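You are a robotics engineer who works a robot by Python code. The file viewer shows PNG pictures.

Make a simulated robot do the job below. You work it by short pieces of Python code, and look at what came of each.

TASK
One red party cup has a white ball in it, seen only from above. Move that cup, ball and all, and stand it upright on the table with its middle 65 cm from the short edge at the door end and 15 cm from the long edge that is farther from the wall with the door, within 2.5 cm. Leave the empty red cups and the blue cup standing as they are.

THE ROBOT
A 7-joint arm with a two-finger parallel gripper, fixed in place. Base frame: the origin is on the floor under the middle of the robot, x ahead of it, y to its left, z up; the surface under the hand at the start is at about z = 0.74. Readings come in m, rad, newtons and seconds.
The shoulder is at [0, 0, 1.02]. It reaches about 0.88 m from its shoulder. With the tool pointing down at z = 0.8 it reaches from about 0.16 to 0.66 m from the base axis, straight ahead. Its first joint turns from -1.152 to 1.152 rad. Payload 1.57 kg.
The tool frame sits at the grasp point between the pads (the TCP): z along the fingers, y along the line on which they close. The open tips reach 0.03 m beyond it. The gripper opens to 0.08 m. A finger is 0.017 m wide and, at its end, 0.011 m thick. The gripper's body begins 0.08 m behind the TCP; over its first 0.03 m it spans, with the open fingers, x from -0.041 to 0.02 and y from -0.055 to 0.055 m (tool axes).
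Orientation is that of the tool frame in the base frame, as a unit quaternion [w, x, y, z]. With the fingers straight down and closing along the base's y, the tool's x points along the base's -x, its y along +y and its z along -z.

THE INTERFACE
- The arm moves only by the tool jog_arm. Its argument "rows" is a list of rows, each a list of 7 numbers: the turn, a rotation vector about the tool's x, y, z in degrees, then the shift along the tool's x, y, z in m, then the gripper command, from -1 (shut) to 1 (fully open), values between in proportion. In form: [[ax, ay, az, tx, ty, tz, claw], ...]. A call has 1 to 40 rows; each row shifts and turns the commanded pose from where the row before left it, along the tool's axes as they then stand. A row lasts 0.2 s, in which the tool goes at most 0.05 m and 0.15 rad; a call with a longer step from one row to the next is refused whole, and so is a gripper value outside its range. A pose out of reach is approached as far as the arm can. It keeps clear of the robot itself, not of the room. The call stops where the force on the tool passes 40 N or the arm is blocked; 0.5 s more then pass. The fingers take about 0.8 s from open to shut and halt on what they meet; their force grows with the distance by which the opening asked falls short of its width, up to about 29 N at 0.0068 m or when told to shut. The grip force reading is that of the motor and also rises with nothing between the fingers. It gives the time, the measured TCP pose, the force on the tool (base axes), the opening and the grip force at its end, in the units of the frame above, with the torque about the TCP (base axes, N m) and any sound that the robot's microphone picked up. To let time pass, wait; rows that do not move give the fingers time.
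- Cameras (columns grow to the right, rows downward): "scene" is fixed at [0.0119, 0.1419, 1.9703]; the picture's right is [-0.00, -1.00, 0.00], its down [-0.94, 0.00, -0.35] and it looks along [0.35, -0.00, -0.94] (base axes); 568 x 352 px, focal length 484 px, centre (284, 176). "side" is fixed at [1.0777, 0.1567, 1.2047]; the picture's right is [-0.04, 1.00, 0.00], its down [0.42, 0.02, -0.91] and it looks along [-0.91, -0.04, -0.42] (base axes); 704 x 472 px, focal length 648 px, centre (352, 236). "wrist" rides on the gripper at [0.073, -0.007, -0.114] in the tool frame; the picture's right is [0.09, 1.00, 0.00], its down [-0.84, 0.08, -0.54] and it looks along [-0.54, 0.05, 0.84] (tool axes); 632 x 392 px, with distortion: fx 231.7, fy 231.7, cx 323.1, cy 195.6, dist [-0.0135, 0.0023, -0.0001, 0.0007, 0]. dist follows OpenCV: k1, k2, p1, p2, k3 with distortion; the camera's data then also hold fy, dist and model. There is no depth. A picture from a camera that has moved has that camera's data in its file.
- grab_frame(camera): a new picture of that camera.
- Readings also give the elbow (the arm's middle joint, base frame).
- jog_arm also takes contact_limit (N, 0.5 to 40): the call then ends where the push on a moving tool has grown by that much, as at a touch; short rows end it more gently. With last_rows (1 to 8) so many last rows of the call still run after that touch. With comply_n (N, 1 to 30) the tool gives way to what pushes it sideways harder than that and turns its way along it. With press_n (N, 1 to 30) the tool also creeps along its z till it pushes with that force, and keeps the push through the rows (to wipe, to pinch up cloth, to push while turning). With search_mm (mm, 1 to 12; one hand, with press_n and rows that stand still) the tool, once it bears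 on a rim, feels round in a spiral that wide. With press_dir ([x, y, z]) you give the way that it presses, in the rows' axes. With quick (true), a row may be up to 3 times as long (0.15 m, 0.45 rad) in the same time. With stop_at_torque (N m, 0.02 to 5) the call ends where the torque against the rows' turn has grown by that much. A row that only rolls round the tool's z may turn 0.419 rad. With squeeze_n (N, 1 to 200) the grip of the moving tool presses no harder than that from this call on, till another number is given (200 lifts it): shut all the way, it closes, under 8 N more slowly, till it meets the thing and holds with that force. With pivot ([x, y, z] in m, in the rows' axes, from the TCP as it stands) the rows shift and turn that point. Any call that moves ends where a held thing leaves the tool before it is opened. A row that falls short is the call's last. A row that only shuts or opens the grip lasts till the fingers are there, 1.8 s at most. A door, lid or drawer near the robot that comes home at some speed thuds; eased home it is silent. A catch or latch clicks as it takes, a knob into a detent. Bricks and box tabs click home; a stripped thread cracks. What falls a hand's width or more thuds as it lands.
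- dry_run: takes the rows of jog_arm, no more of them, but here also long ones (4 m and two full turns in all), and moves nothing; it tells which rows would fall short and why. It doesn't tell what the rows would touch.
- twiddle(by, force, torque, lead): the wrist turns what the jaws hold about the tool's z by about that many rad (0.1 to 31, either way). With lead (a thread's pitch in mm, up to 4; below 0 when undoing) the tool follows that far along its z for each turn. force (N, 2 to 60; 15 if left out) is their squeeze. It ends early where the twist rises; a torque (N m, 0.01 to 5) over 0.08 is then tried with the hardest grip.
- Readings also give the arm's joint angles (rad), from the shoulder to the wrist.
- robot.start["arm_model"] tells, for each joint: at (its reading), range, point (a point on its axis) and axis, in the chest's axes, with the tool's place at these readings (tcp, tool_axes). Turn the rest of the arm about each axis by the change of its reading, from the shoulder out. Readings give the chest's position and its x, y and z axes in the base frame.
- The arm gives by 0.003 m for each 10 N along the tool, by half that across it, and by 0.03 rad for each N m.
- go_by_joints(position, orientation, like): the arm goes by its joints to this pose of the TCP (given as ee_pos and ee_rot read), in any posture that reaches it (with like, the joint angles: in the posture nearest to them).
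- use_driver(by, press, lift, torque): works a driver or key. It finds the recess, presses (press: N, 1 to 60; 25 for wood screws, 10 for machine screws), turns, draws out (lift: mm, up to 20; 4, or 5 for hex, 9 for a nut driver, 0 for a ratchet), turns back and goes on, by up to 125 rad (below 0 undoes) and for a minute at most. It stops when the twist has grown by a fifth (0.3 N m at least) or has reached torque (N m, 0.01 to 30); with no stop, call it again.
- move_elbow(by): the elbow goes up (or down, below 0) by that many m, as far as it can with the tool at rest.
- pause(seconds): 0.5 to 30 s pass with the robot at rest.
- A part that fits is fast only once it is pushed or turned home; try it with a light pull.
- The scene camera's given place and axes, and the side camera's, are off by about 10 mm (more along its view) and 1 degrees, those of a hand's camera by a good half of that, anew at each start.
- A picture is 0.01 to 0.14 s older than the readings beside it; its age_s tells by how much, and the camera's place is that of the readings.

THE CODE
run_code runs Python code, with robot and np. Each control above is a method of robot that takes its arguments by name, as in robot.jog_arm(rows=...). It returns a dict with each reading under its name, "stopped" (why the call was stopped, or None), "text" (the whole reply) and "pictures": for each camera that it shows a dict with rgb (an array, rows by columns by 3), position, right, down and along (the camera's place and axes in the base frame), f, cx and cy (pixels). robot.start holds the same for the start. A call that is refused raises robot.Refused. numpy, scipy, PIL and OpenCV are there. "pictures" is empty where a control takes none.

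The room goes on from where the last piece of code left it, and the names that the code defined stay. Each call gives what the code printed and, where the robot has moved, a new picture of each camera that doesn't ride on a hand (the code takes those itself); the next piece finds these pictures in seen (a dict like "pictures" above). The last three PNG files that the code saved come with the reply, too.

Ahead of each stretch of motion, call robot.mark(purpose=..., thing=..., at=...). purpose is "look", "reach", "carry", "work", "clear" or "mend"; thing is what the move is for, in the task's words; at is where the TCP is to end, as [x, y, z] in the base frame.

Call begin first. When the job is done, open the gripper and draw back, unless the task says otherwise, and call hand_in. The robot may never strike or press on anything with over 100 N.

Request:
begin()

```text
The code runs in /workdir/runs/start0.
time_s: 0.0
ee_pos: [0.3898, 0.2975, 1.0694]
ee_rot: [0.0, -0.001, 1.0, 0.0]
force: [-1.2, 0.9, 0.5]
moment: [0.02, -0.01, 0.0]
gripper_width: 0.0799
grasp_force: 0.1
joint angles: [-0.651, 0.438, 0.126, 1.237, 0.0, 1.34, 0.649]
elbow: [0.1595, 0.1225, 1.3271]
chest position: [-0.001, -0.0012, 1.0204]
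chest axes: [[1.0, 0.0004, 0.0], [-0.0004, 1.0, 0.0], [0.0, 0.0, 1.0]]
at 0 s; pictures: scene, side
```

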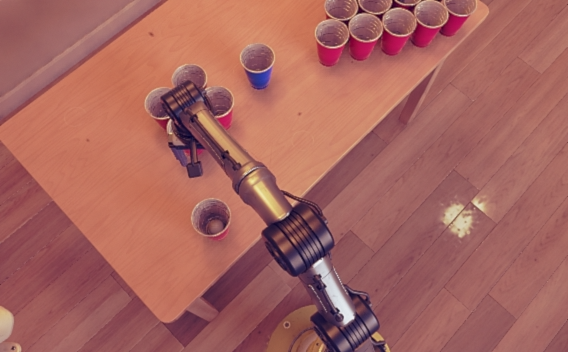

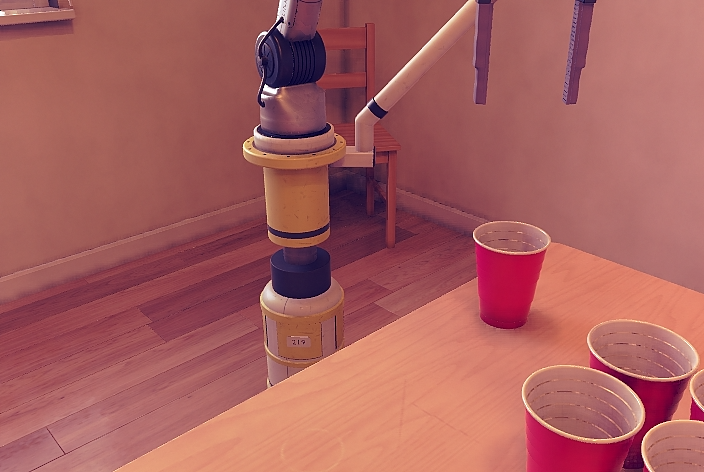

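```python
from PIL import Image
import cv2
print(robot.start.keys())
print(robot.start['arm_model'])
def save(p,name,s=2,crop=None):
    im=Image.fromarray(p['rgb'])
    if crop: im=im.crop(crop)
    im=im.resize((int(im.width*s),int(im.height*s)),Image.LANCZOS); im.save(name)
P0={}
for c in ['scene','side','wrist']:
    r=robot.grab_frame(camera=c)
    P0[c]=r['pictures'][c]
    print({k:v for k,v in P0[c].items() if k!='rgb'})
    save(P0[c],c+'0.png',2.5 if c!='side' else 2)
```

```text
dict_keys(['stopped', 'text', 'time_s', 'ee_pos', 'ee_rot', 'force', 'moment', 'gripper_width', 'grasp_force', 'joint angles', 'elbow', 'chest position', 'chest axes', 'pictures', 'arm_model'])
{'at': [-0.65048, 0.43755, 0.12531, 1.23744, 0.0, 1.34111, 0.64996], 'range': [[-1.11701, 1.11701], [-1.46608, 2.05949], [-0.45379, 1.65806], [0.03491, 2.56563], [-2.86234, 2.86234], [-2.00713, 2.00713], [-3.00197, 3.00197]], 'point': [[0.0, 0.0, -0.118], [0.0, 0.0, 0.0], [0.0623, 0.0474, 0.1674], [0.1601, 0.1218, 0.3084], [0.2373, 0.1806, 0.3151], [0.3903, 0.297, 0.2702], [0.3903, 0.297, 0.2042]], 'axis': [[0.0, 0.0, -1.0], [-0.6055, 0.7958, 0.0], [-0.6055, 0.7958, 0.0], [-0.6055, 0.7958, 0.0], [0.7749, 0.5896, -0.2276], [-0.6055, 0.7958, 0.0], [0.0, 0.0, -1.0]], 'slides': [False, False, False, False, False, False, False], 'tcp': [0.3903, 0.297, 0.0492], 'tool_axes': [[-1.0, -0.0005, 0.0], [-0.0005, 1.0, 0.0], [0.0, 0.0, -1.0]]}
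{'position': array([0.0119, 0.1419, 1.9703]), 'right': array([-0.0044, -1.    ,  0.    ]), 'down': array([-0.9353,  0.0041, -0.3538]), 'along': array([ 0.3538, -0.0016, -0.9353]), 'f': 483.6, 'cx': 284.0, 'cy': 176.0, 'age_s': 0.077}
{'position': array([1.0777, 0.1567, 1.2047]), 'right': array([-0.0448,  0.999 ,  0.    ]), 'down': array([ 0.4192,  0.0188, -0.9077]), 'along': array([-0.9068, -0.0406, -0.4196]), 'f': 648.4, 'cx': 352.0, 'cy': 236.0, 'age_s': 0.086}
{'position': array([0.3183, 0.2902, 1.1845]), 'right': array([-9.390e-02,  9.956e-01, -2.000e-04]), 'down': array([0.8367, 0.079 , 0.5418]), 'along': array([ 0.5395,  0.0507, -0.8404]), 'f': 231.7, 'cx': 323.1, 'cy': 195.6, 'fy': 231.7, 'dist': array([-0.0135,  0.0023, -0.0001,  0.0007,  0.    ]), 'model': 'radial', 'age_s': 0.077}
at 0 s; pictures: scene0.png, side0.png, wrist0.png
```

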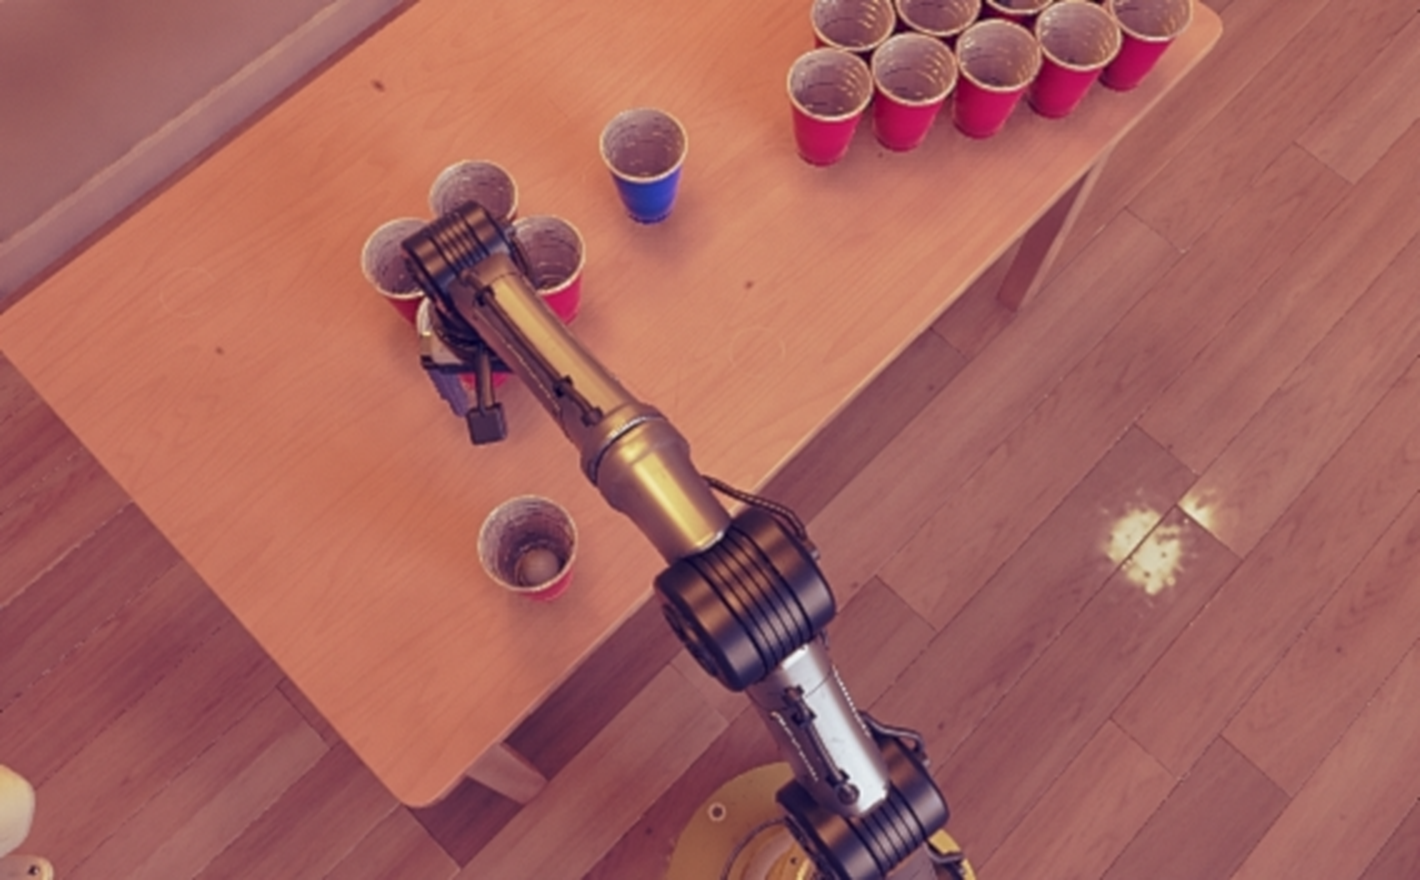

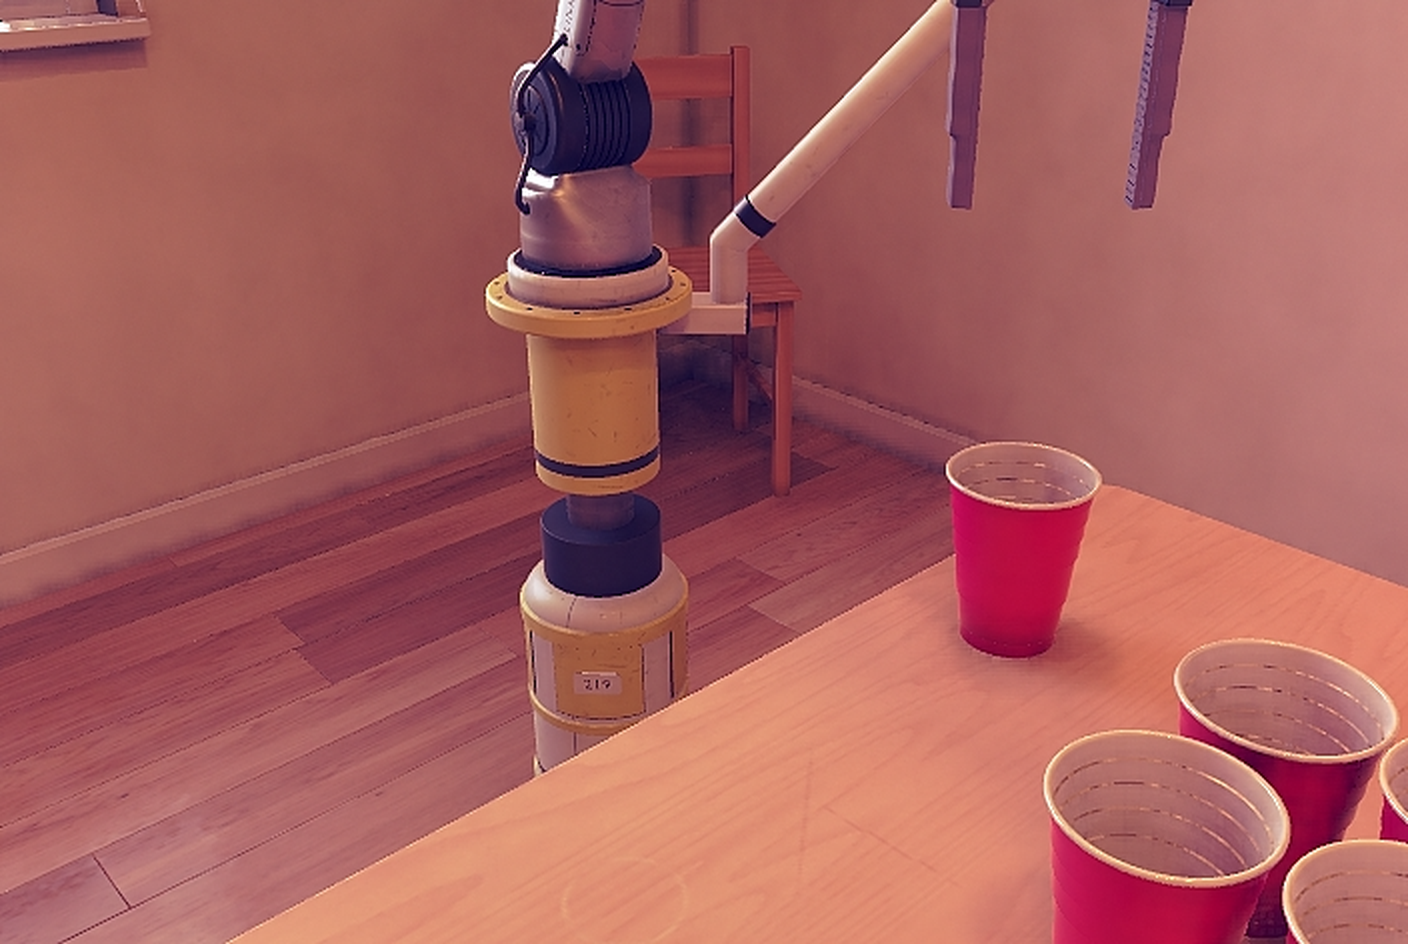

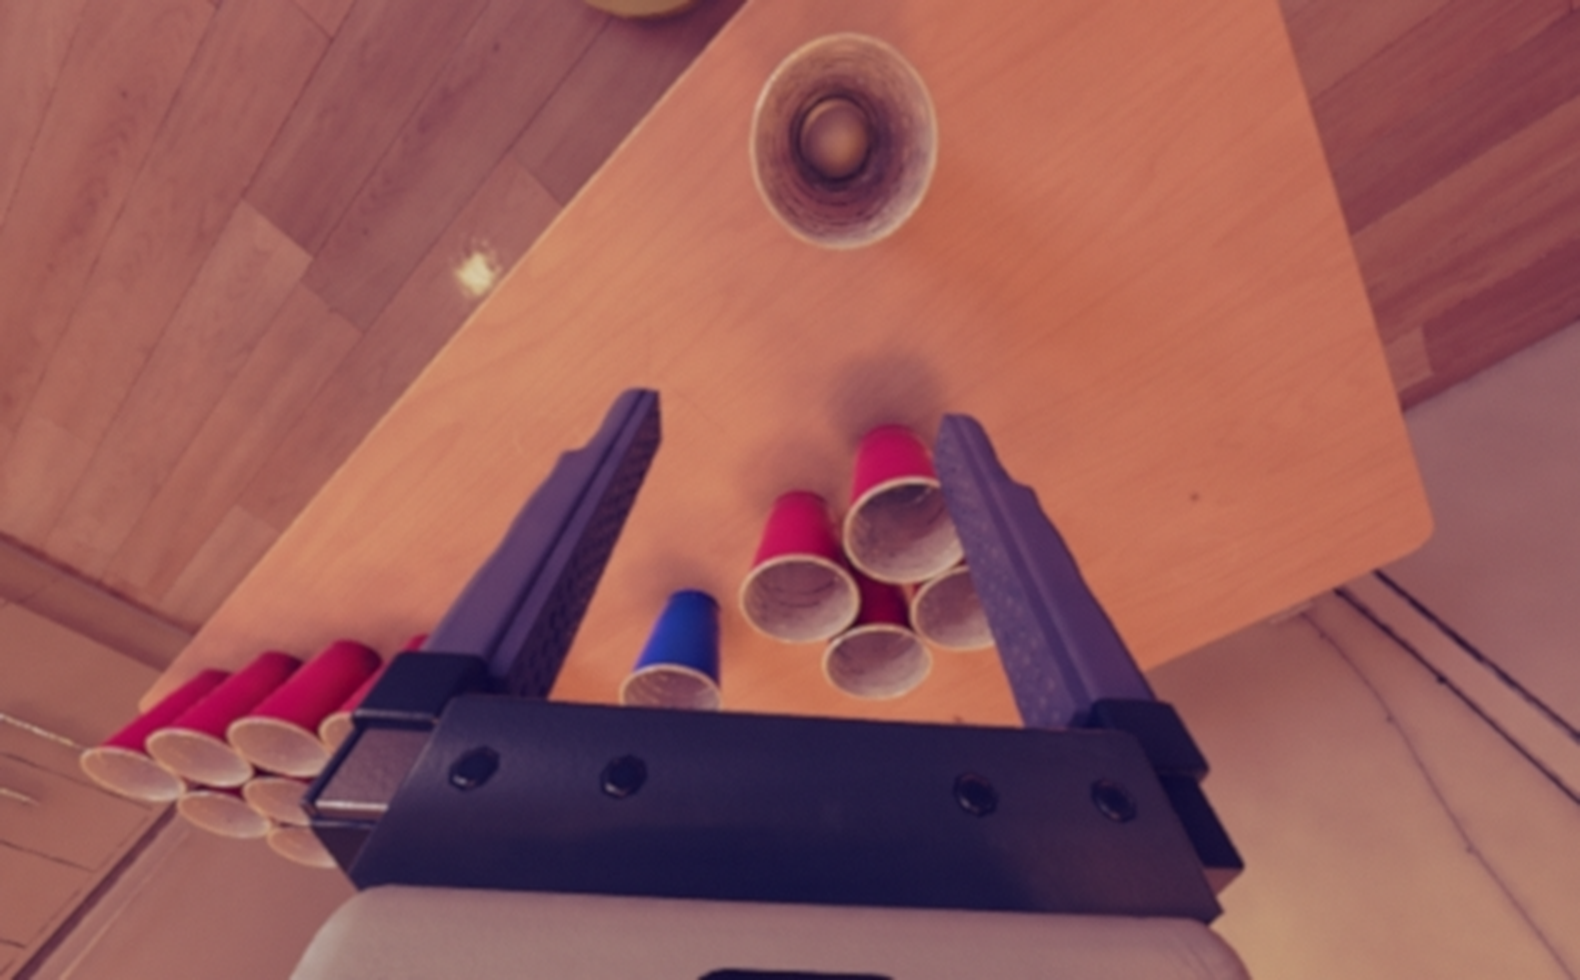

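```python
def ray(p,u,v):
    if 'dist' in p:
        K=np.array([[p['f'],0,p['cx']],[0,p['fy'],p['cy']],[0,0,1]])
        x,y=cv2.undistortPoints(np.array([[[u,v]]],float),K,np.array(p['dist']))[0,0]
    else:
        x,y=(u-p['cx'])/p['f'],(v-p['cy'])/p['f']
    d=p['along']+x*p['right']+y*p['down']
    return d/np.linalg.norm(d)
def hit(p,u,v,z):
    d=ray(p,u,v); return p['position']+d*(z-p['position'][2])/d[2]
def proj(p,X):
    X=np.asarray(X,float); D=X-p['position']
    z=D@p['along']; x=D@p['right']/z; y=D@p['down']/z
    if 'dist' in p:
        k1,k2,p1,p2,k3=p['dist']; r2=x*x+y*y; s=1+k1*r2+k2*r2**2+k3*r2**3
        x,y=x*s+2*p1*x*y+p2*(r2+2*x*x), y*s+p1*(r2+2*y*y)+2*p2*x*y
    u=p['cx']+p['f']*x; v=p['cy']+p['f']*y
    return np.stack([np.where(z>0,u,-1e4),np.where(z>0,v,-1e4)],-1)
def view(p,yaw,pitch,f=500,W=1000,H=800):
    a=np.array([np.cos(yaw)*np.cos(pitch),np.sin(yaw)*np.cos(pitch),np.sin(pitch)])
    r=np.cross(a,[0,0,1]); r/=np.linalg.norm(r); d=np.cross(a,r)
    U,V=np.meshgrid(np.arange(W)-W/2,np.arange(H)-H/2)
    X=p['position']+a+U[...,None]/f*r+V[...,None]/f*d
    m=proj(p,X).astype(np.float32)
    return cv2.remap(p['rgb'],m[...,0],m[...,1],cv2.INTER_CUBIC)
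w=P0['wrist']; s=P0['scene']
for uv in [(415/2.5,812/2.5),(1226/2.5,25/2.5),(0,314/2.5),(0,352/2.5),(415/2.5,0)]:
    print(hit(s,*uv,0.74))
for uv in [(1440/2.5,540/2.5),(135/2.5,705/2.5),(750/2.5,0),(1278/2.5,0)]:
    print(hit(w,*uv,0.74))
Image.fromarray(view(w,np.radians(45),np.radians(-15),600)).save('a.png')
Image.fromarray(view(w,np.radians(-45),np.radians(-15),600)).save('b.png')
```

```text
[0.09094868 0.429002   0.74      ]
[ 1.02922815 -0.50783585  0.74      ]
[0.63341167 0.94331633 0.74      ]
[0.58604864 0.93369241 0.74      ]
[1.07246035 0.50938749 0.74      ]
[0.60471903 0.93891323 0.74      ]
[ 0.99647897 -0.47813738  0.74      ]
[0.26248649 0.25017596 0.74      ]
[0.23196807 0.56329698 0.74      ]
at 0 s; pictures: a.png, b.png
```

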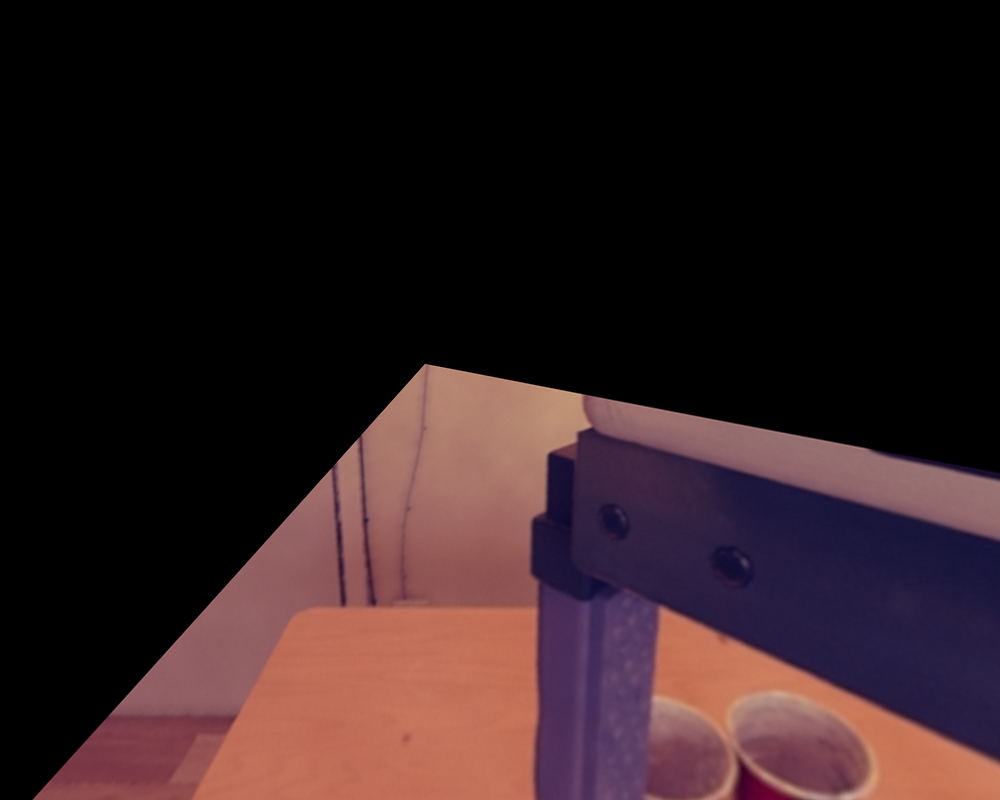

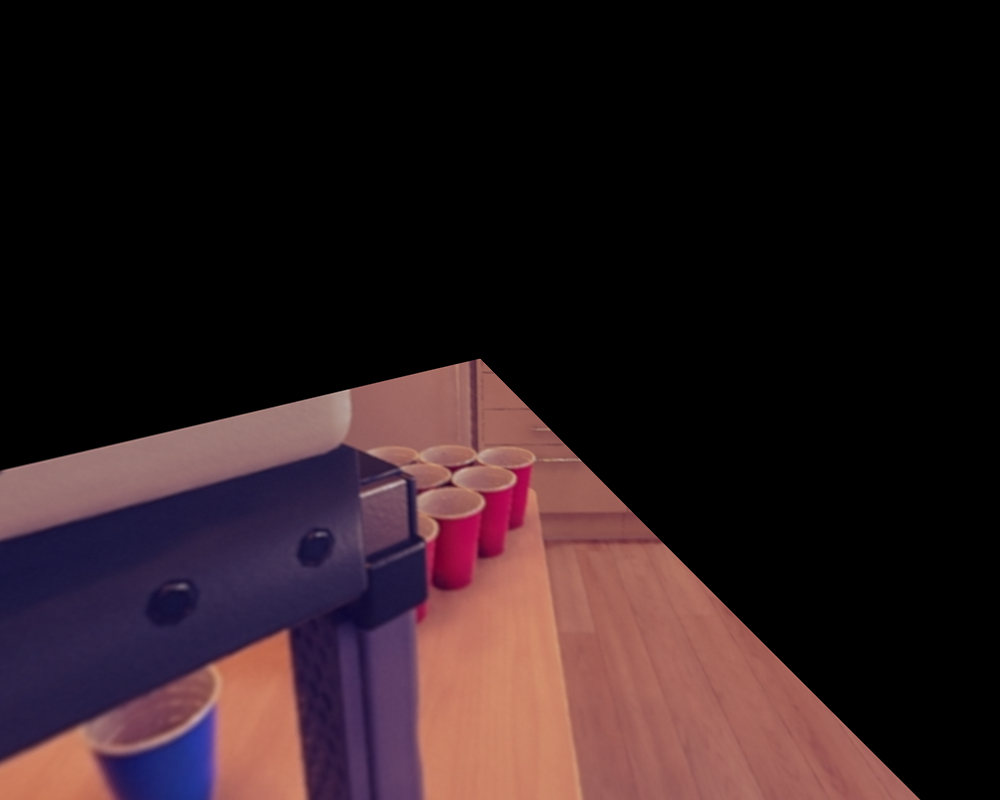

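```python
def avg(cam,n=8):
    ps=[robot.grab_frame(camera=cam)['pictures'][cam] for _ in range(n)]
    p=dict(ps[-1]); p['rgbf']=np.mean([q['rgb'].astype(float) for q in ps],0); p['rgb']=p['rgbf'].round().astype(np.uint8); return p
for c in P0: P0[c]=avg(c,4)
w=P0['wrist']; s=P0['scene']; sd=P0['side']
save(w,'a.png',5,(440,80,632,330))
save(w,'b.png',8,(280,0,400,110))
save(sd,'c.png',7,(450,205,590,345))
```

```text
at 0 s; pictures: a.png, b.png, c.png
```

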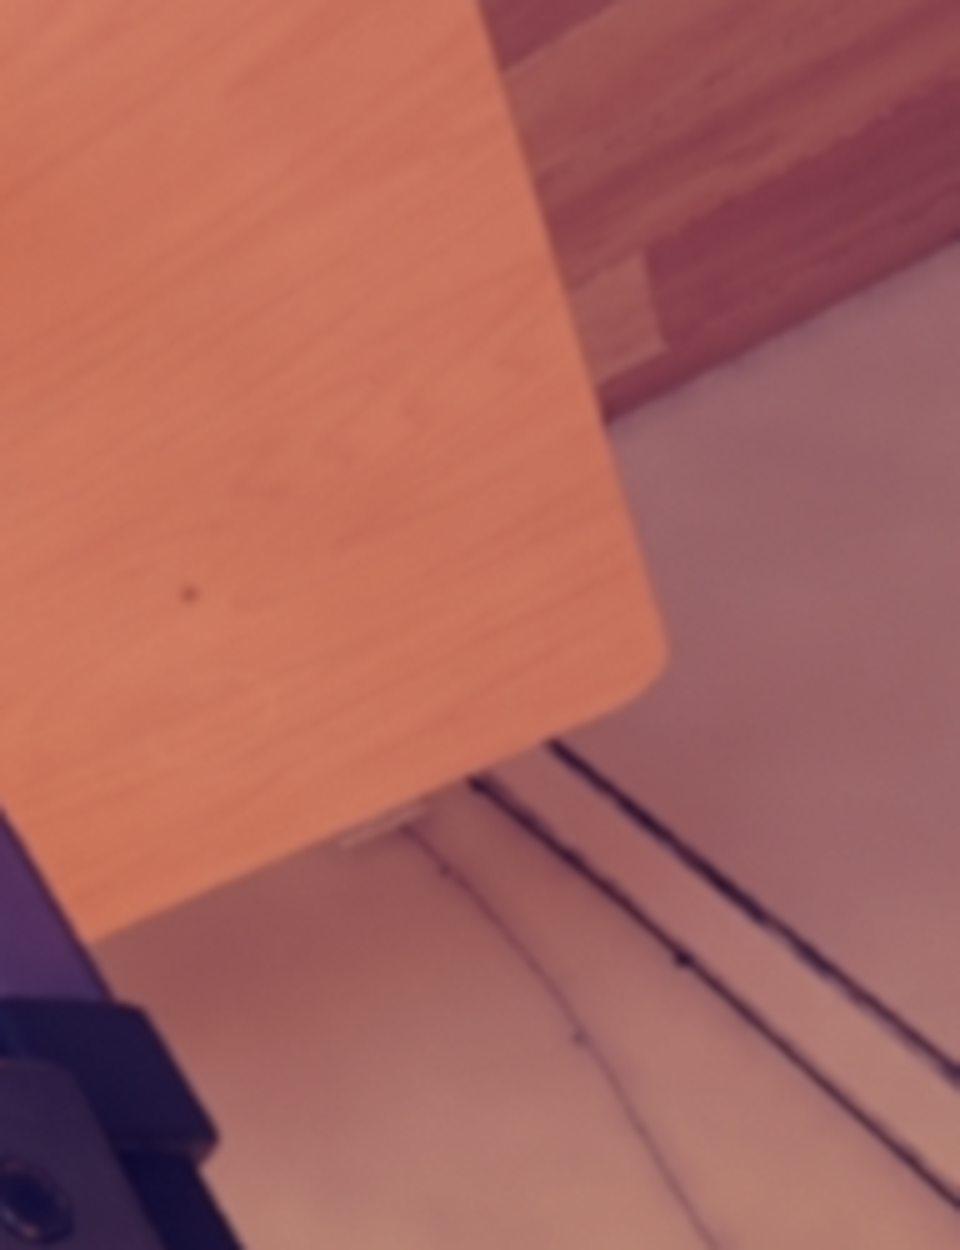

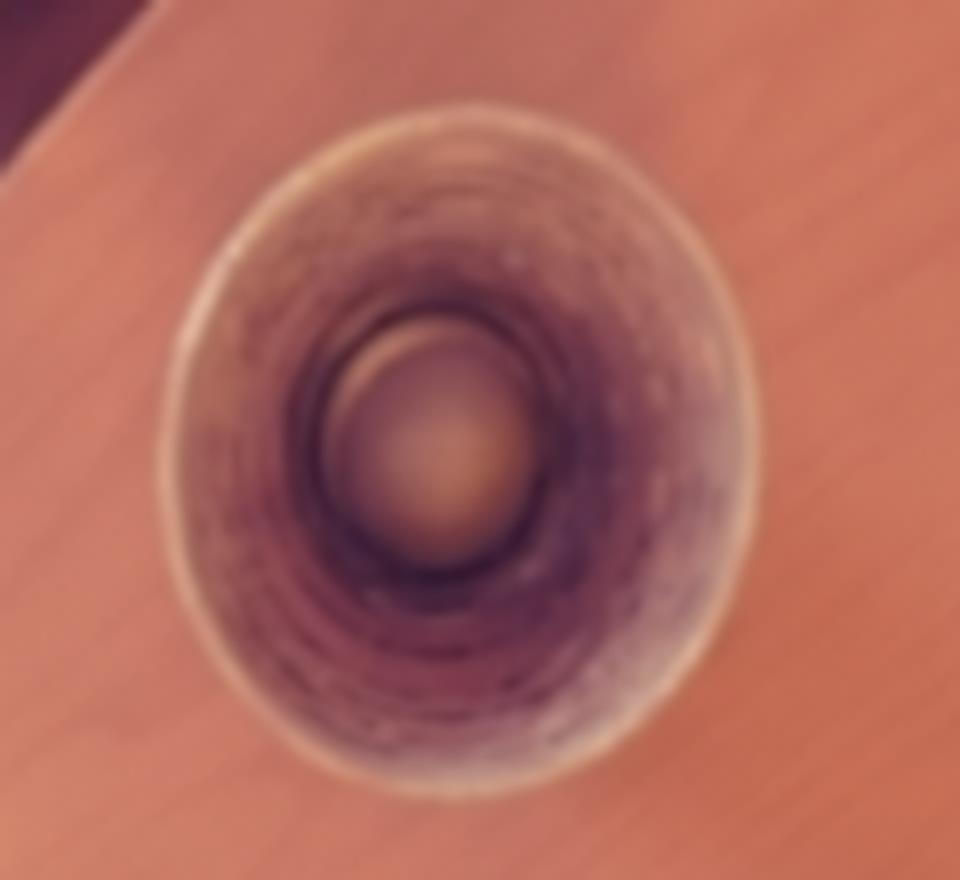

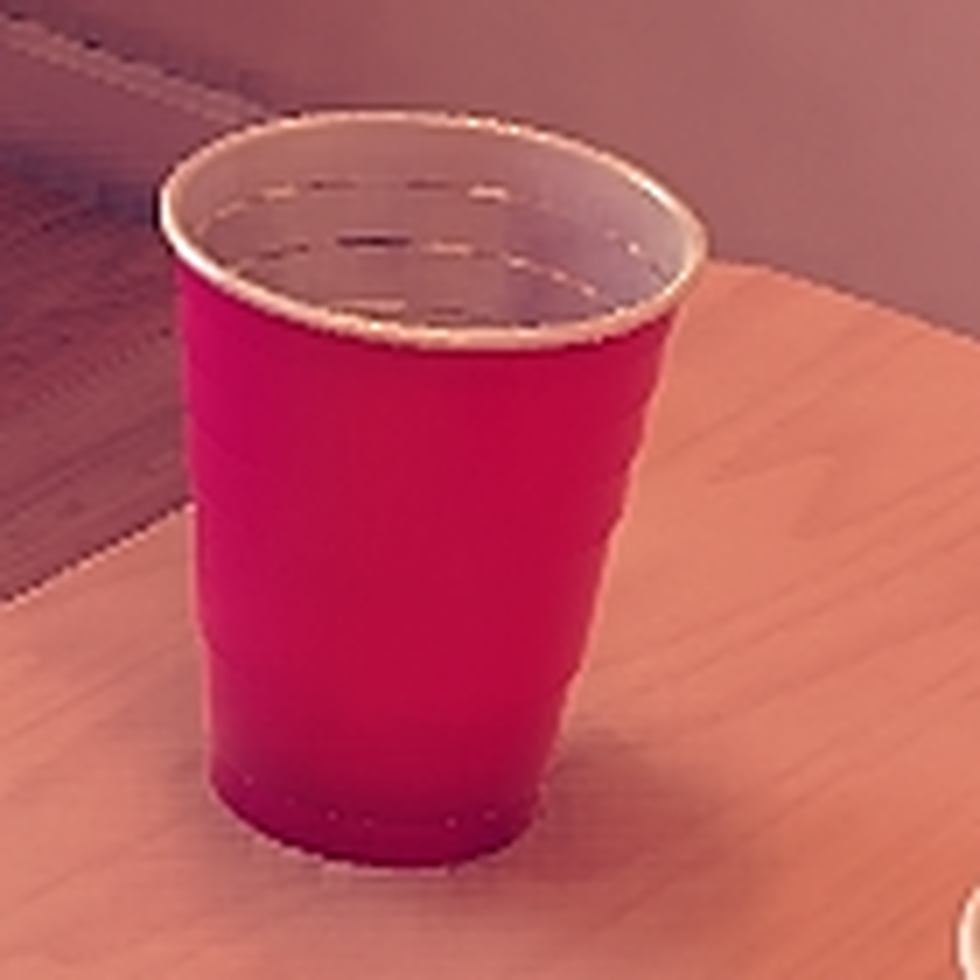

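```python
from scipy.ndimage import map_coordinates, gaussian_filter1d
from scipy.optimize import least_squares
from scipy.spatial.transform import Rotation as Rot
from PIL import ImageDraw
# pixel convention: continuous coords, pixel centre at +0.5
def samp(p,uv):
    im=p.get('rgbf',p['rgb'].astype(float))
    return np.stack([map_coordinates(im[...,k],[uv[...,1]-.5,uv[...,0]-.5],order=1,mode='nearest') for k in range(3)],-1)
def edge_pts(p,a,b,n=20,wd=4):
    a=np.array(a,float);b=np.array(b,float);t=(b-a)/np.linalg.norm(b-a);nn=np.array([-t[1],t[0]])
    ss=np.arange(-wd,wd+.01,.1);out=[]
    for f in np.linspace(0,1,n):
        c=a+f*(b-a)
        pr=np.mean([samp(p,c+k*t+ss[:,None]*nn) for k in (-2,-1,0,1,2)],0)
        g=np.linalg.norm(gaussian_filter1d(pr,6,axis=0,order=1),axis=1)
        out.append(c+ss[np.argmax(g)]*nn)
    return np.array(out)
def rim_pts(p,pts,wd=2.5):
    # pts: closed curve in the picture; find the bright ridge
    out=[];ss=np.arange(-wd,wd+.01,.1)
    for i,c in enumerate(pts):
        t=pts[(i+1)%len(pts)]-pts[i-1];t/=np.linalg.norm(t);nn=np.array([-t[1],t[0]])
        pr=samp(p,c+ss[:,None]*nn)[:,1:].sum(1)
        out.append(c+ss[np.argmax(gaussian_filter1d(pr,4))]*nn)
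    return np.array(out)
def ell(cx,cy,a,b,ang=0,n=32):
    th=np.linspace(0,2*np.pi,n,endpoint=False);c,s_=np.cos(ang),np.sin(ang)
    x,y=a*np.cos(th),b*np.sin(th);return np.stack([cx+c*x-s_*y,cy+s_*x+c*y],1)
def draw(p,sets,name,sc=2.5,crop=None):
    im=Image.fromarray(p['rgb']);o=np.zeros(2)
    if crop: im=im.crop(crop);o=np.array(crop[:2])
    im=im.resize((int(im.width*sc),int(im.height*sc)),Image.LANCZOS);d=ImageDraw.Draw(im)
    for S in sets:
        for q in S:
            x,y=(q-o)*sc;d.ellipse([x-1.5,y-1.5,x+1.5,y+1.5],fill=(0,255,0))
    im.save(name)
V={'s':s,'d':sd,'w0':w}
E=[] # (view, edge, pts)
k=1/2.5
def addE(v,e,a,b,k,n=14): E.append((v,e,edge_pts(V[v],np.array(a)*k,np.array(b)*k,n)))
addE('s','near',(450,791),(640,607),k,8);addE('s','near',(780,467),(1205,54),k)
addE('s','door',(10,362),(390,792),k);addE('s','far',(15,304),(400,13),k)
addE('d','near',(250,932),(940,560),.5);addE('d','door',(1140,493),(1400,582),.5,8)
addE('w0','near',(735,17),(165,668),k,20);addE('w0','door',(1283,15),(1427,495),k);addE('w0','far',(1405,557),(1165,664),k,10)
C=[] # (view, cup, pts)
def addC(v,c,*a,keep=None,wd=2.5):
    q=rim_pts(V[v],ell(*a),wd)
    if keep is not None: q=q[[keep(*x) for x in q]]
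    C.append((v,c,q))
addC('s',0,528*k,547*k,49*k,51*k)
addC('s',1,643*k,145*k,42*k,36*k)
addC('s',2,541*k,255*k,43*k,39*k,keep=lambda u,v:u>541*k)
addC('s',4,473*k,197*k,43*k,37*k,keep=lambda u,v:v<205*k)
addC('s',5,408*k,258*k,45*k,39*k,keep=lambda u,v:u<405*k)
addC('w0',0,280+461/8,452/8,290/8,338/8,0.08)
addC('w0',1,671*k,690*k,48*k,25*k,keep=lambda u,v:v<700*k)
addC('w0',2,799*k,598*k,57*k,42*k,0.05)
addC('w0',3,908*k,530*k,62*k,51*k,keep=lambda u,v:u<935*k)
addC('w0',4,877*k,662*k,53*k,35*k)
addC('w0',5,970*k,607*k,57*k,41*k,keep=lambda u,v:u<962*k)
addC('d',0,450+433/7,205+228/7,268/7,108/7,0.09)
addC('d',2,1167/2,808/2,121/2,73/2,0.22,wd=4)
addC('d',3,1286/2,700/2,110/2,57/2,0.2,wd=4)
for v,nm in zip(V,'abc'): draw(V[v],[x[2] for x in E+C if x[0]==v],nm+'.png',2.5 if v!='d' else 2)
```

```text
at 0 s; pictures: a.png, b.png, c.png
```

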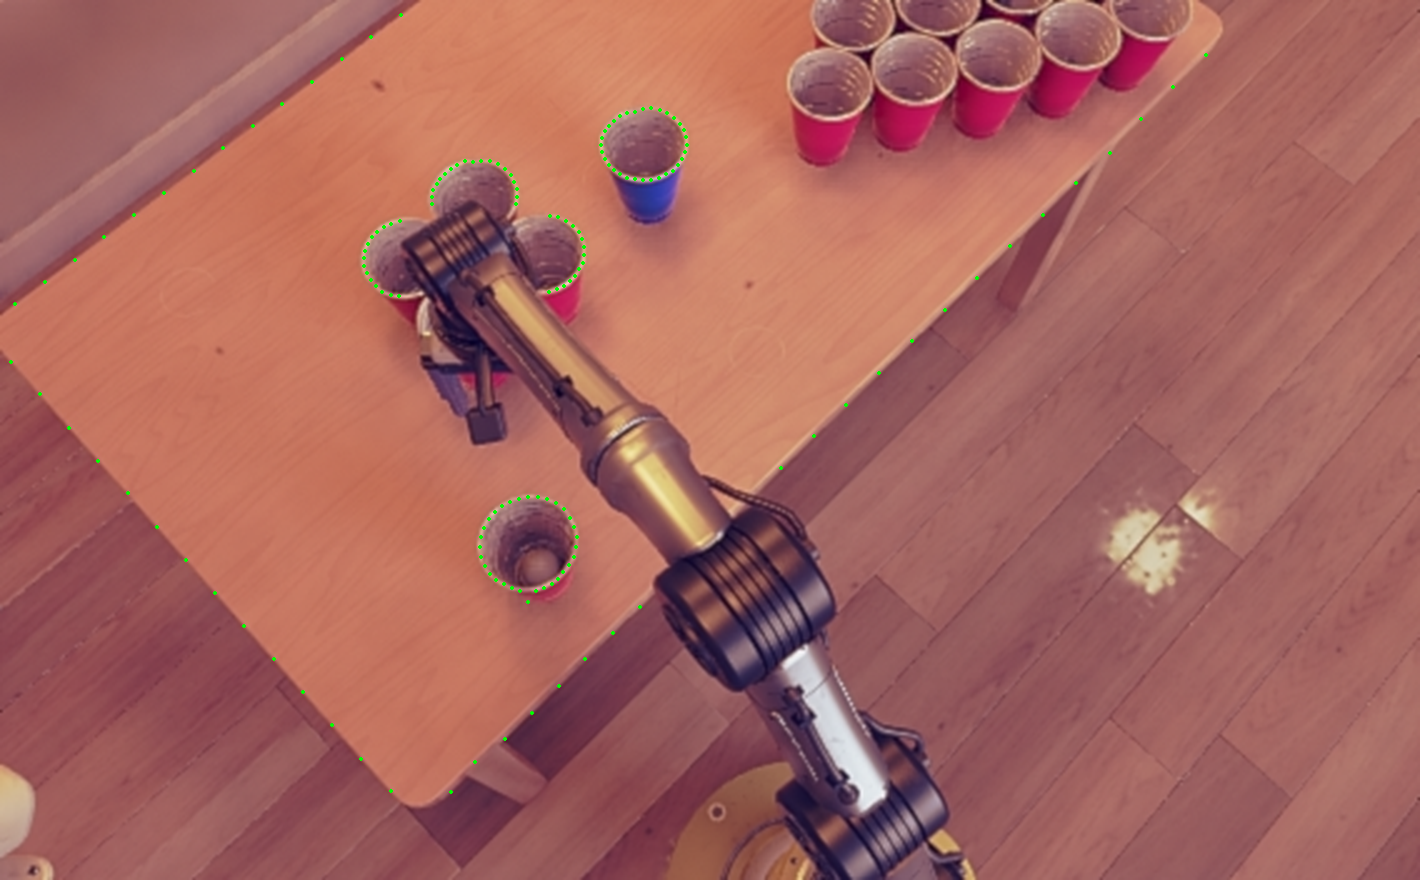

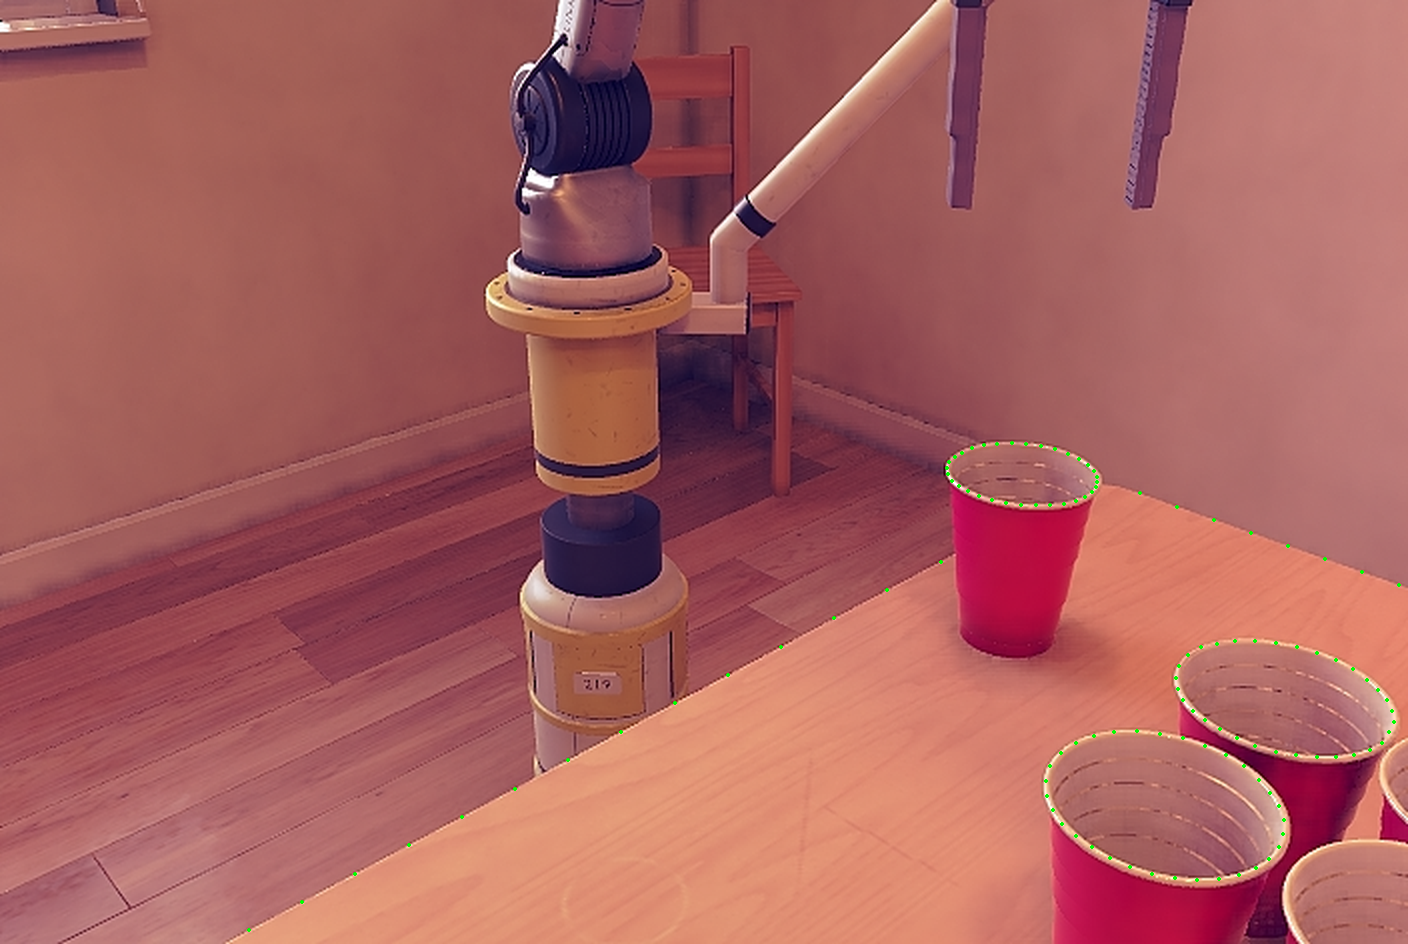

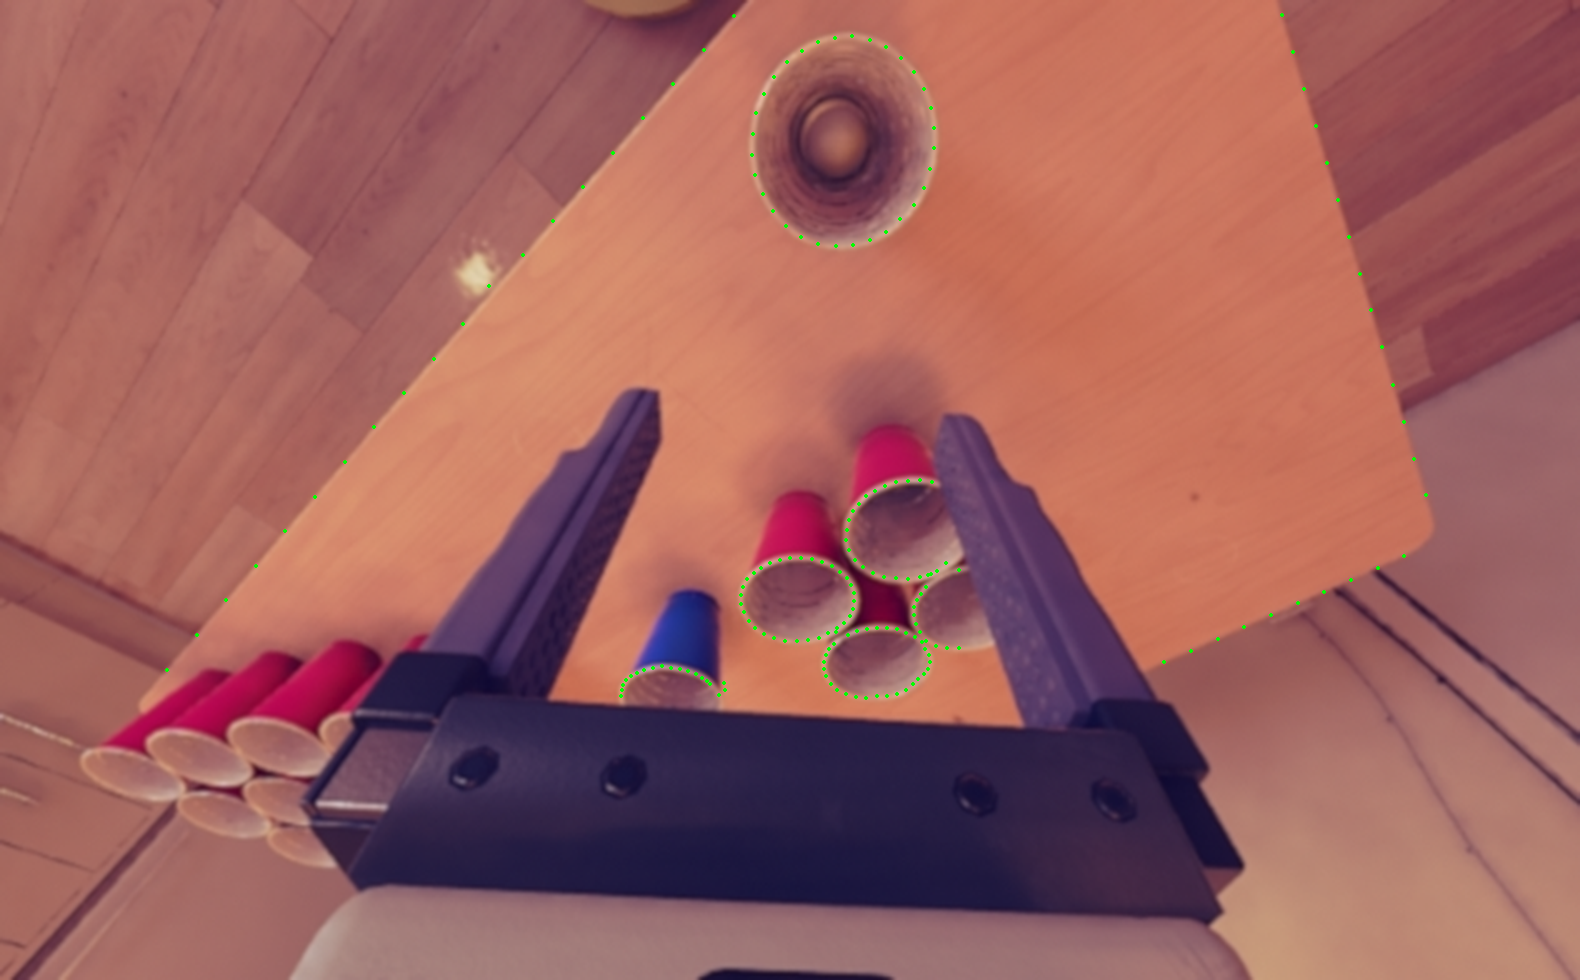

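```python
def rays(p,uv):
    uv=np.asarray(uv,float).reshape(-1,2)
    if 'dist' in p:
        K=np.array([[p['f'],0,p['cx']],[0,p['fy'],p['cy']],[0,0,1]])
        xy=cv2.undistortPoints(uv[:,None,:].copy(),K,np.array(p['dist']))[:,0]
    else: xy=(uv-[p['cx'],p['cy']])/p['f']
    d=p['along']+xy[:,:1]*p['right']+xy[:,1:]*p['down']
    return d/np.linalg.norm(d,axis=1)[:,None]
def hits(p,uv,z):
    d=rays(p,uv);return p['position']+d*((z-p['position'][2])/d[:,2])[:,None]
def corr(p,c):
    M=np.stack([p['right'],p['down'],p['along']],1)
    q=dict(p);q['position']=p['position']+M@c[:3];M2=M@Rot.from_rotvec(c[3:]).as_matrix()
    q['right'],q['down'],q['along']=M2.T;return q
def Rq(q): return Rot.from_quat([q[1],q[2],q[3],q[0]]).as_matrix()
p0=np.array(robot.start['ee_pos']);R0=Rq(robot.start['ee_rot'])
# known points (view, X, uv, sigma)
KP=[('w0',p0+R0@[.0085,-.04,.03],np.array([658,391])*k,1.5),('w0',p0+R0@[.0085,.04,.03],np.array([944,414])*k,1.5),
    ('w0',p0+R0@[-.0085,-.04,.03],np.array([662,437])*k,2),('w0',p0+R0@[-.0085,.04,.03],np.array([932,458])*k,2),
    ('d',p0+R0@[-.0085,-.0455,.03],np.array([961.5,209])*.5,1),('d',p0+R0@[-.0085,.0455,.03],np.array([1142,209])*.5,1)]
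# column axis points in the side picture
AX=[('d',np.array([[589,297],[598,458],[601.5,524],[604,596]])*.5)]
# marks on the table
MK=[('s',0,np.array([219,351])*k),('w0',0,np.array([440+189/5,80+594/5]))]
for v,X,uv,sg in KP: print(v,proj(V[v],X),uv)
ci={'s':0,'d':1,'w':2}
def cams(x): return {v:corr(V[v],x[6*ci[v[0]]:6*ci[v[0]]+6]) for v in V}
def res(x,verbose=False):
    cm=cams(x);r=[]
    Ax,Ay,th,W,zt,R,zr=x[18:25];cups=x[25:37].reshape(6,2);mk=x[37:].reshape(-1,2)
    a=np.array([np.cos(th),np.sin(th),0]);b=np.array([-a[1],a[0],0]);A=np.array([Ax,Ay,zt])
    L={'near':(A,a),'door':(A,b),'far':(A+W*b,a)}
    def add(n,e):
        r.append(np.ravel(e))
        if verbose: print(n,np.round(np.median(e),2),np.round(np.median(np.abs(e)),2))
    for v,e,q in E:
        p=cm[v];n=np.cross(L[e][0]-p['position'],L[e][1]);n/=np.linalg.norm(n)
        add((v,e),rays(p,q)@n*p['f']/.8)
    for v,c,q in C:
        p=cm[v];h=hits(p,q,zr);cc=np.r_[cups[c],zr];d=h-cc;X=cc+R*d/np.linalg.norm(d,axis=1)[:,None]
        add((v,c),np.linalg.norm(proj(p,X)-q,axis=1)*np.sign(np.linalg.norm(d,axis=1)-R)/1.2)
    for v,X,uv,sg in KP: add((v,'kp'),(proj(cm[v],X)-uv)/sg)
    for v,q in AX:
        p=cm[v];n=np.cross(-p['position'],[0,0,1]);n/=np.linalg.norm(n);add('ax',rays(p,q)@n*p['f']/1.)
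    for v,i,uv in MK: add((v,'mk',i),(proj(cm[v],np.r_[mk[i],zt])-uv)/.5)
    sg=np.r_[[.007,.007,.015,.012,.012,.012]*2,[.004,.004,.007,.007,.007,.007]]
    r.append(x[:18]/sg);r.append([(zt-.74)/.005])
    return np.concatenate(r)
cups0=np.array([np.mean([hits(V[v],q,.86).mean(0)[:2] for v,c,q in C if c==i],0) for i in range(6)])
x0=np.r_[np.zeros(18),.09,.43,-np.pi/4,.75,.74,.046,.86,cups0.ravel(),hit(s,*MK[0][2],.74)[:2]]
def fit(x0,verbose=False):
    so=least_squares(res,x0,loss='soft_l1',x_scale=.01);x=so.x
    cov=np.linalg.pinv(so.jac.T@so.jac);sd_=np.sqrt(np.diag(cov))
    if verbose: res(x,True)
    np.set_printoptions(precision=4,suppress=True)
    print('cam',x[:18].reshape(3,6));print('table',x[18:25],sd_[18:25]);print('cups',x[25:37].reshape(6,2),sd_[25:27])
    a=np.array([np.cos(x[20]),np.sin(x[20])]);b=np.array([-a[1],a[0]]);T=x[18:20]+.65*a+.15*b
    print('target',T);return x,T
X,T=fit(x0,True)
cm=cams(X)
a=np.array([np.cos(X[20]),np.sin(X[20])]);b=np.array([-a[1],a[0]])
print('length',(hits(cm['s'],[[1210*k,8*k]],X[22])[:,:2]-X[18:20])@a)
```

```text
w0 [265.44981917 152.99246743] [263.2 156.4]
w0 [383.37074894 163.07556316] [377.6 165.6]
w0 [266.44942413 175.50667   ] [264.8 174.8]
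w0 [377.92325751 184.52325297] [372.8 183.2]
d [471.55405364 109.52249472] [480.75 104.5 ]
d [559.12960953 110.42727355] [571.  104.5]
('s', 'near') 0.85 0.87
('s', 'near') 0.09 0.19
('s', 'door') 0.24 0.24
('s', 'far') -0.02 0.05
('d', 'near') 0.0 0.09
('d', 'door') -0.2 0.2
('w0', 'near') -0.27 0.29
('w0', 'door') -0.14 0.14
('w0', 'far') 0.05 0.07
('s', 0) 0.13 0.22
('s', 1) -0.02 0.12
('s', 2) -0.17 0.26
('s', 4) -0.14 0.15
('s', 5) -0.01 0.14
('w0', 0) 0.04 0.1
('w0', 1) 0.02 0.23
('w0', 2) -0.15 0.17
('w0', 3) -0.16 0.16
('w0', 4) -0.13 0.28
('w0', 5) -0.16 0.4
('d', 0) -0.01 0.18
('d', 2) 0.19 0.23
('d', 3) 0.05 0.17
('w0', 'kp') -0.03 0.8
('w0', 'kp') -0.74 0.74
('w0', 'kp') 0.57 0.57
('w0', 'kp') 0.14 0.66
('d', 'kp') -0.09 0.09
('d', 'kp') -0.08 0.21
ax 0.05 0.18
('s', 'mk', 0) 0.2 0.25
('w0', 'mk', 0) 0.24 0.24
cam [[ 0.0026  0.0029  0.0192  0.0005 -0.0031 -0.0018]
 [-0.0006 -0.0032  0.017  -0.0053 -0.01    0.01  ]
 [ 0.0034 -0.0007 -0.0083 -0.0048 -0.0035  0.0015]]
table [ 0.0843  0.4232 -0.7833  0.7438  0.7396  0.0453  0.8572] [0.0028 0.0022 0.004  0.0055 0.0022 0.0003 0.0014]
cups [[0.3269 0.3111]
 [0.7686 0.2104]
 [0.6361 0.3142]
 [0.5609 0.3876]
 [0.7031 0.3866]
 [0.6319 0.4509]] [0.0014 0.0007]
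target [0.6507 0.0708]
length [1.3176]
at 0 s; pictures: none, as the robot has not moved
```

```python
cup=X[25:27].copy();p=cm['d']
for a_,b_ in [((177,280),(208,770)),((668,335),(543,800))]:
    q=edge_pts(sd,np.array(a_)/7+[450,205],np.array(b_)/7+[450,205],14,3)
    o=[]
    for d in rays(p,q):
        t=((cup-p['position'][:2])@d[:2])/(d[:2]@d[:2]);Y=p['position']+t*d;o.append((Y[2],np.linalg.norm(Y[:2]-cup)))
    o=np.array(o);print(o.T);print(np.degrees(np.arctan(np.polyfit(o[:,0],o[:,1],1)[0])),np.degrees(np.arctan(np.polyfit(o[:7,0],o[:7,1],1)[0])))
print('rack',hits(cm['s'],np.array([[829,83],[913,68]])*k,X[24]))
def grasp_pose(c,phi,z,tilt=np.radians(7),r=.0415):
    # phi: direction from the cup's axis to the pinch; tool y points to the cup's axis
    u=np.array([np.cos(phi),np.sin(phi),0]);zz=-np.sin(tilt)*u-np.cos(tilt)*np.array([0,0,1.])
    yy=-np.cos(tilt)*u+np.sin(tilt)*np.array([0,0,1.]);return np.r_[c,z]+r*u,np.stack([np.cross(yy,zz),yy,zz],1)
def to_rows(p,R,poses):
    rows=[]
    for p2,R2,g in poses:
        rows.append([*map(float,np.degrees(Rot.from_matrix(R.T@R2).as_rotvec())),*map(float,R.T@(p2-p)),float(g)]);p,R=p2,R2
    return rows
pg,Rg=grasp_pose(cup,np.radians(-90),.843);pt,Rt=grasp_pose(T,np.radians(-127),.843)
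up=np.array([0,0,1.])
print(pg,Rg,pt)
print(robot.dry_run(rows=to_rows(p0,R0,[(pg-.08*Rg[:,2],Rg,0),(pg,Rg,0),(pg+.06*up,Rg,-1),(pt+.06*up,Rt,-1),(pt,Rt,-1),(pt-.15*Rt[:,2],Rt,0)]))['text'])
```

```text
[[0.8423 0.8344 0.8269 0.8193 0.8116 0.8039 0.7963 0.7884 0.7804 0.7725
  0.7647 0.7565 0.7484 0.7401]
 [0.0398 0.0421 0.0405 0.04   0.0392 0.038  0.0358 0.0353 0.0347 0.0335
  0.0312 0.0305 0.0296 0.0292]]
7.447241572573835 5.786832646699135
[[0.8408 0.8336 0.8264 0.8191 0.8117 0.8043 0.7969 0.7893 0.7816 0.7739
  0.7663 0.7584 0.7506 0.7427]
 [0.0428 0.0422 0.041  0.0405 0.0393 0.0387 0.0371 0.0365 0.0359 0.0352
  0.0334 0.0325 0.0308 0.0301]]
7.436106904878228 7.1527992605085595
rack [[ 0.8461  0.0108  0.8572]
 [ 0.8655 -0.0819  0.8572]]
[0.3269 0.2696 0.843 ] [[-1.     -0.     -0.    ]
 [-0.      0.9925  0.1219]
 [ 0.      0.1219 -0.9925]] [0.6257 0.0377 0.843 ]
every row is in reach
at 0 s; pictures: scene, side
```

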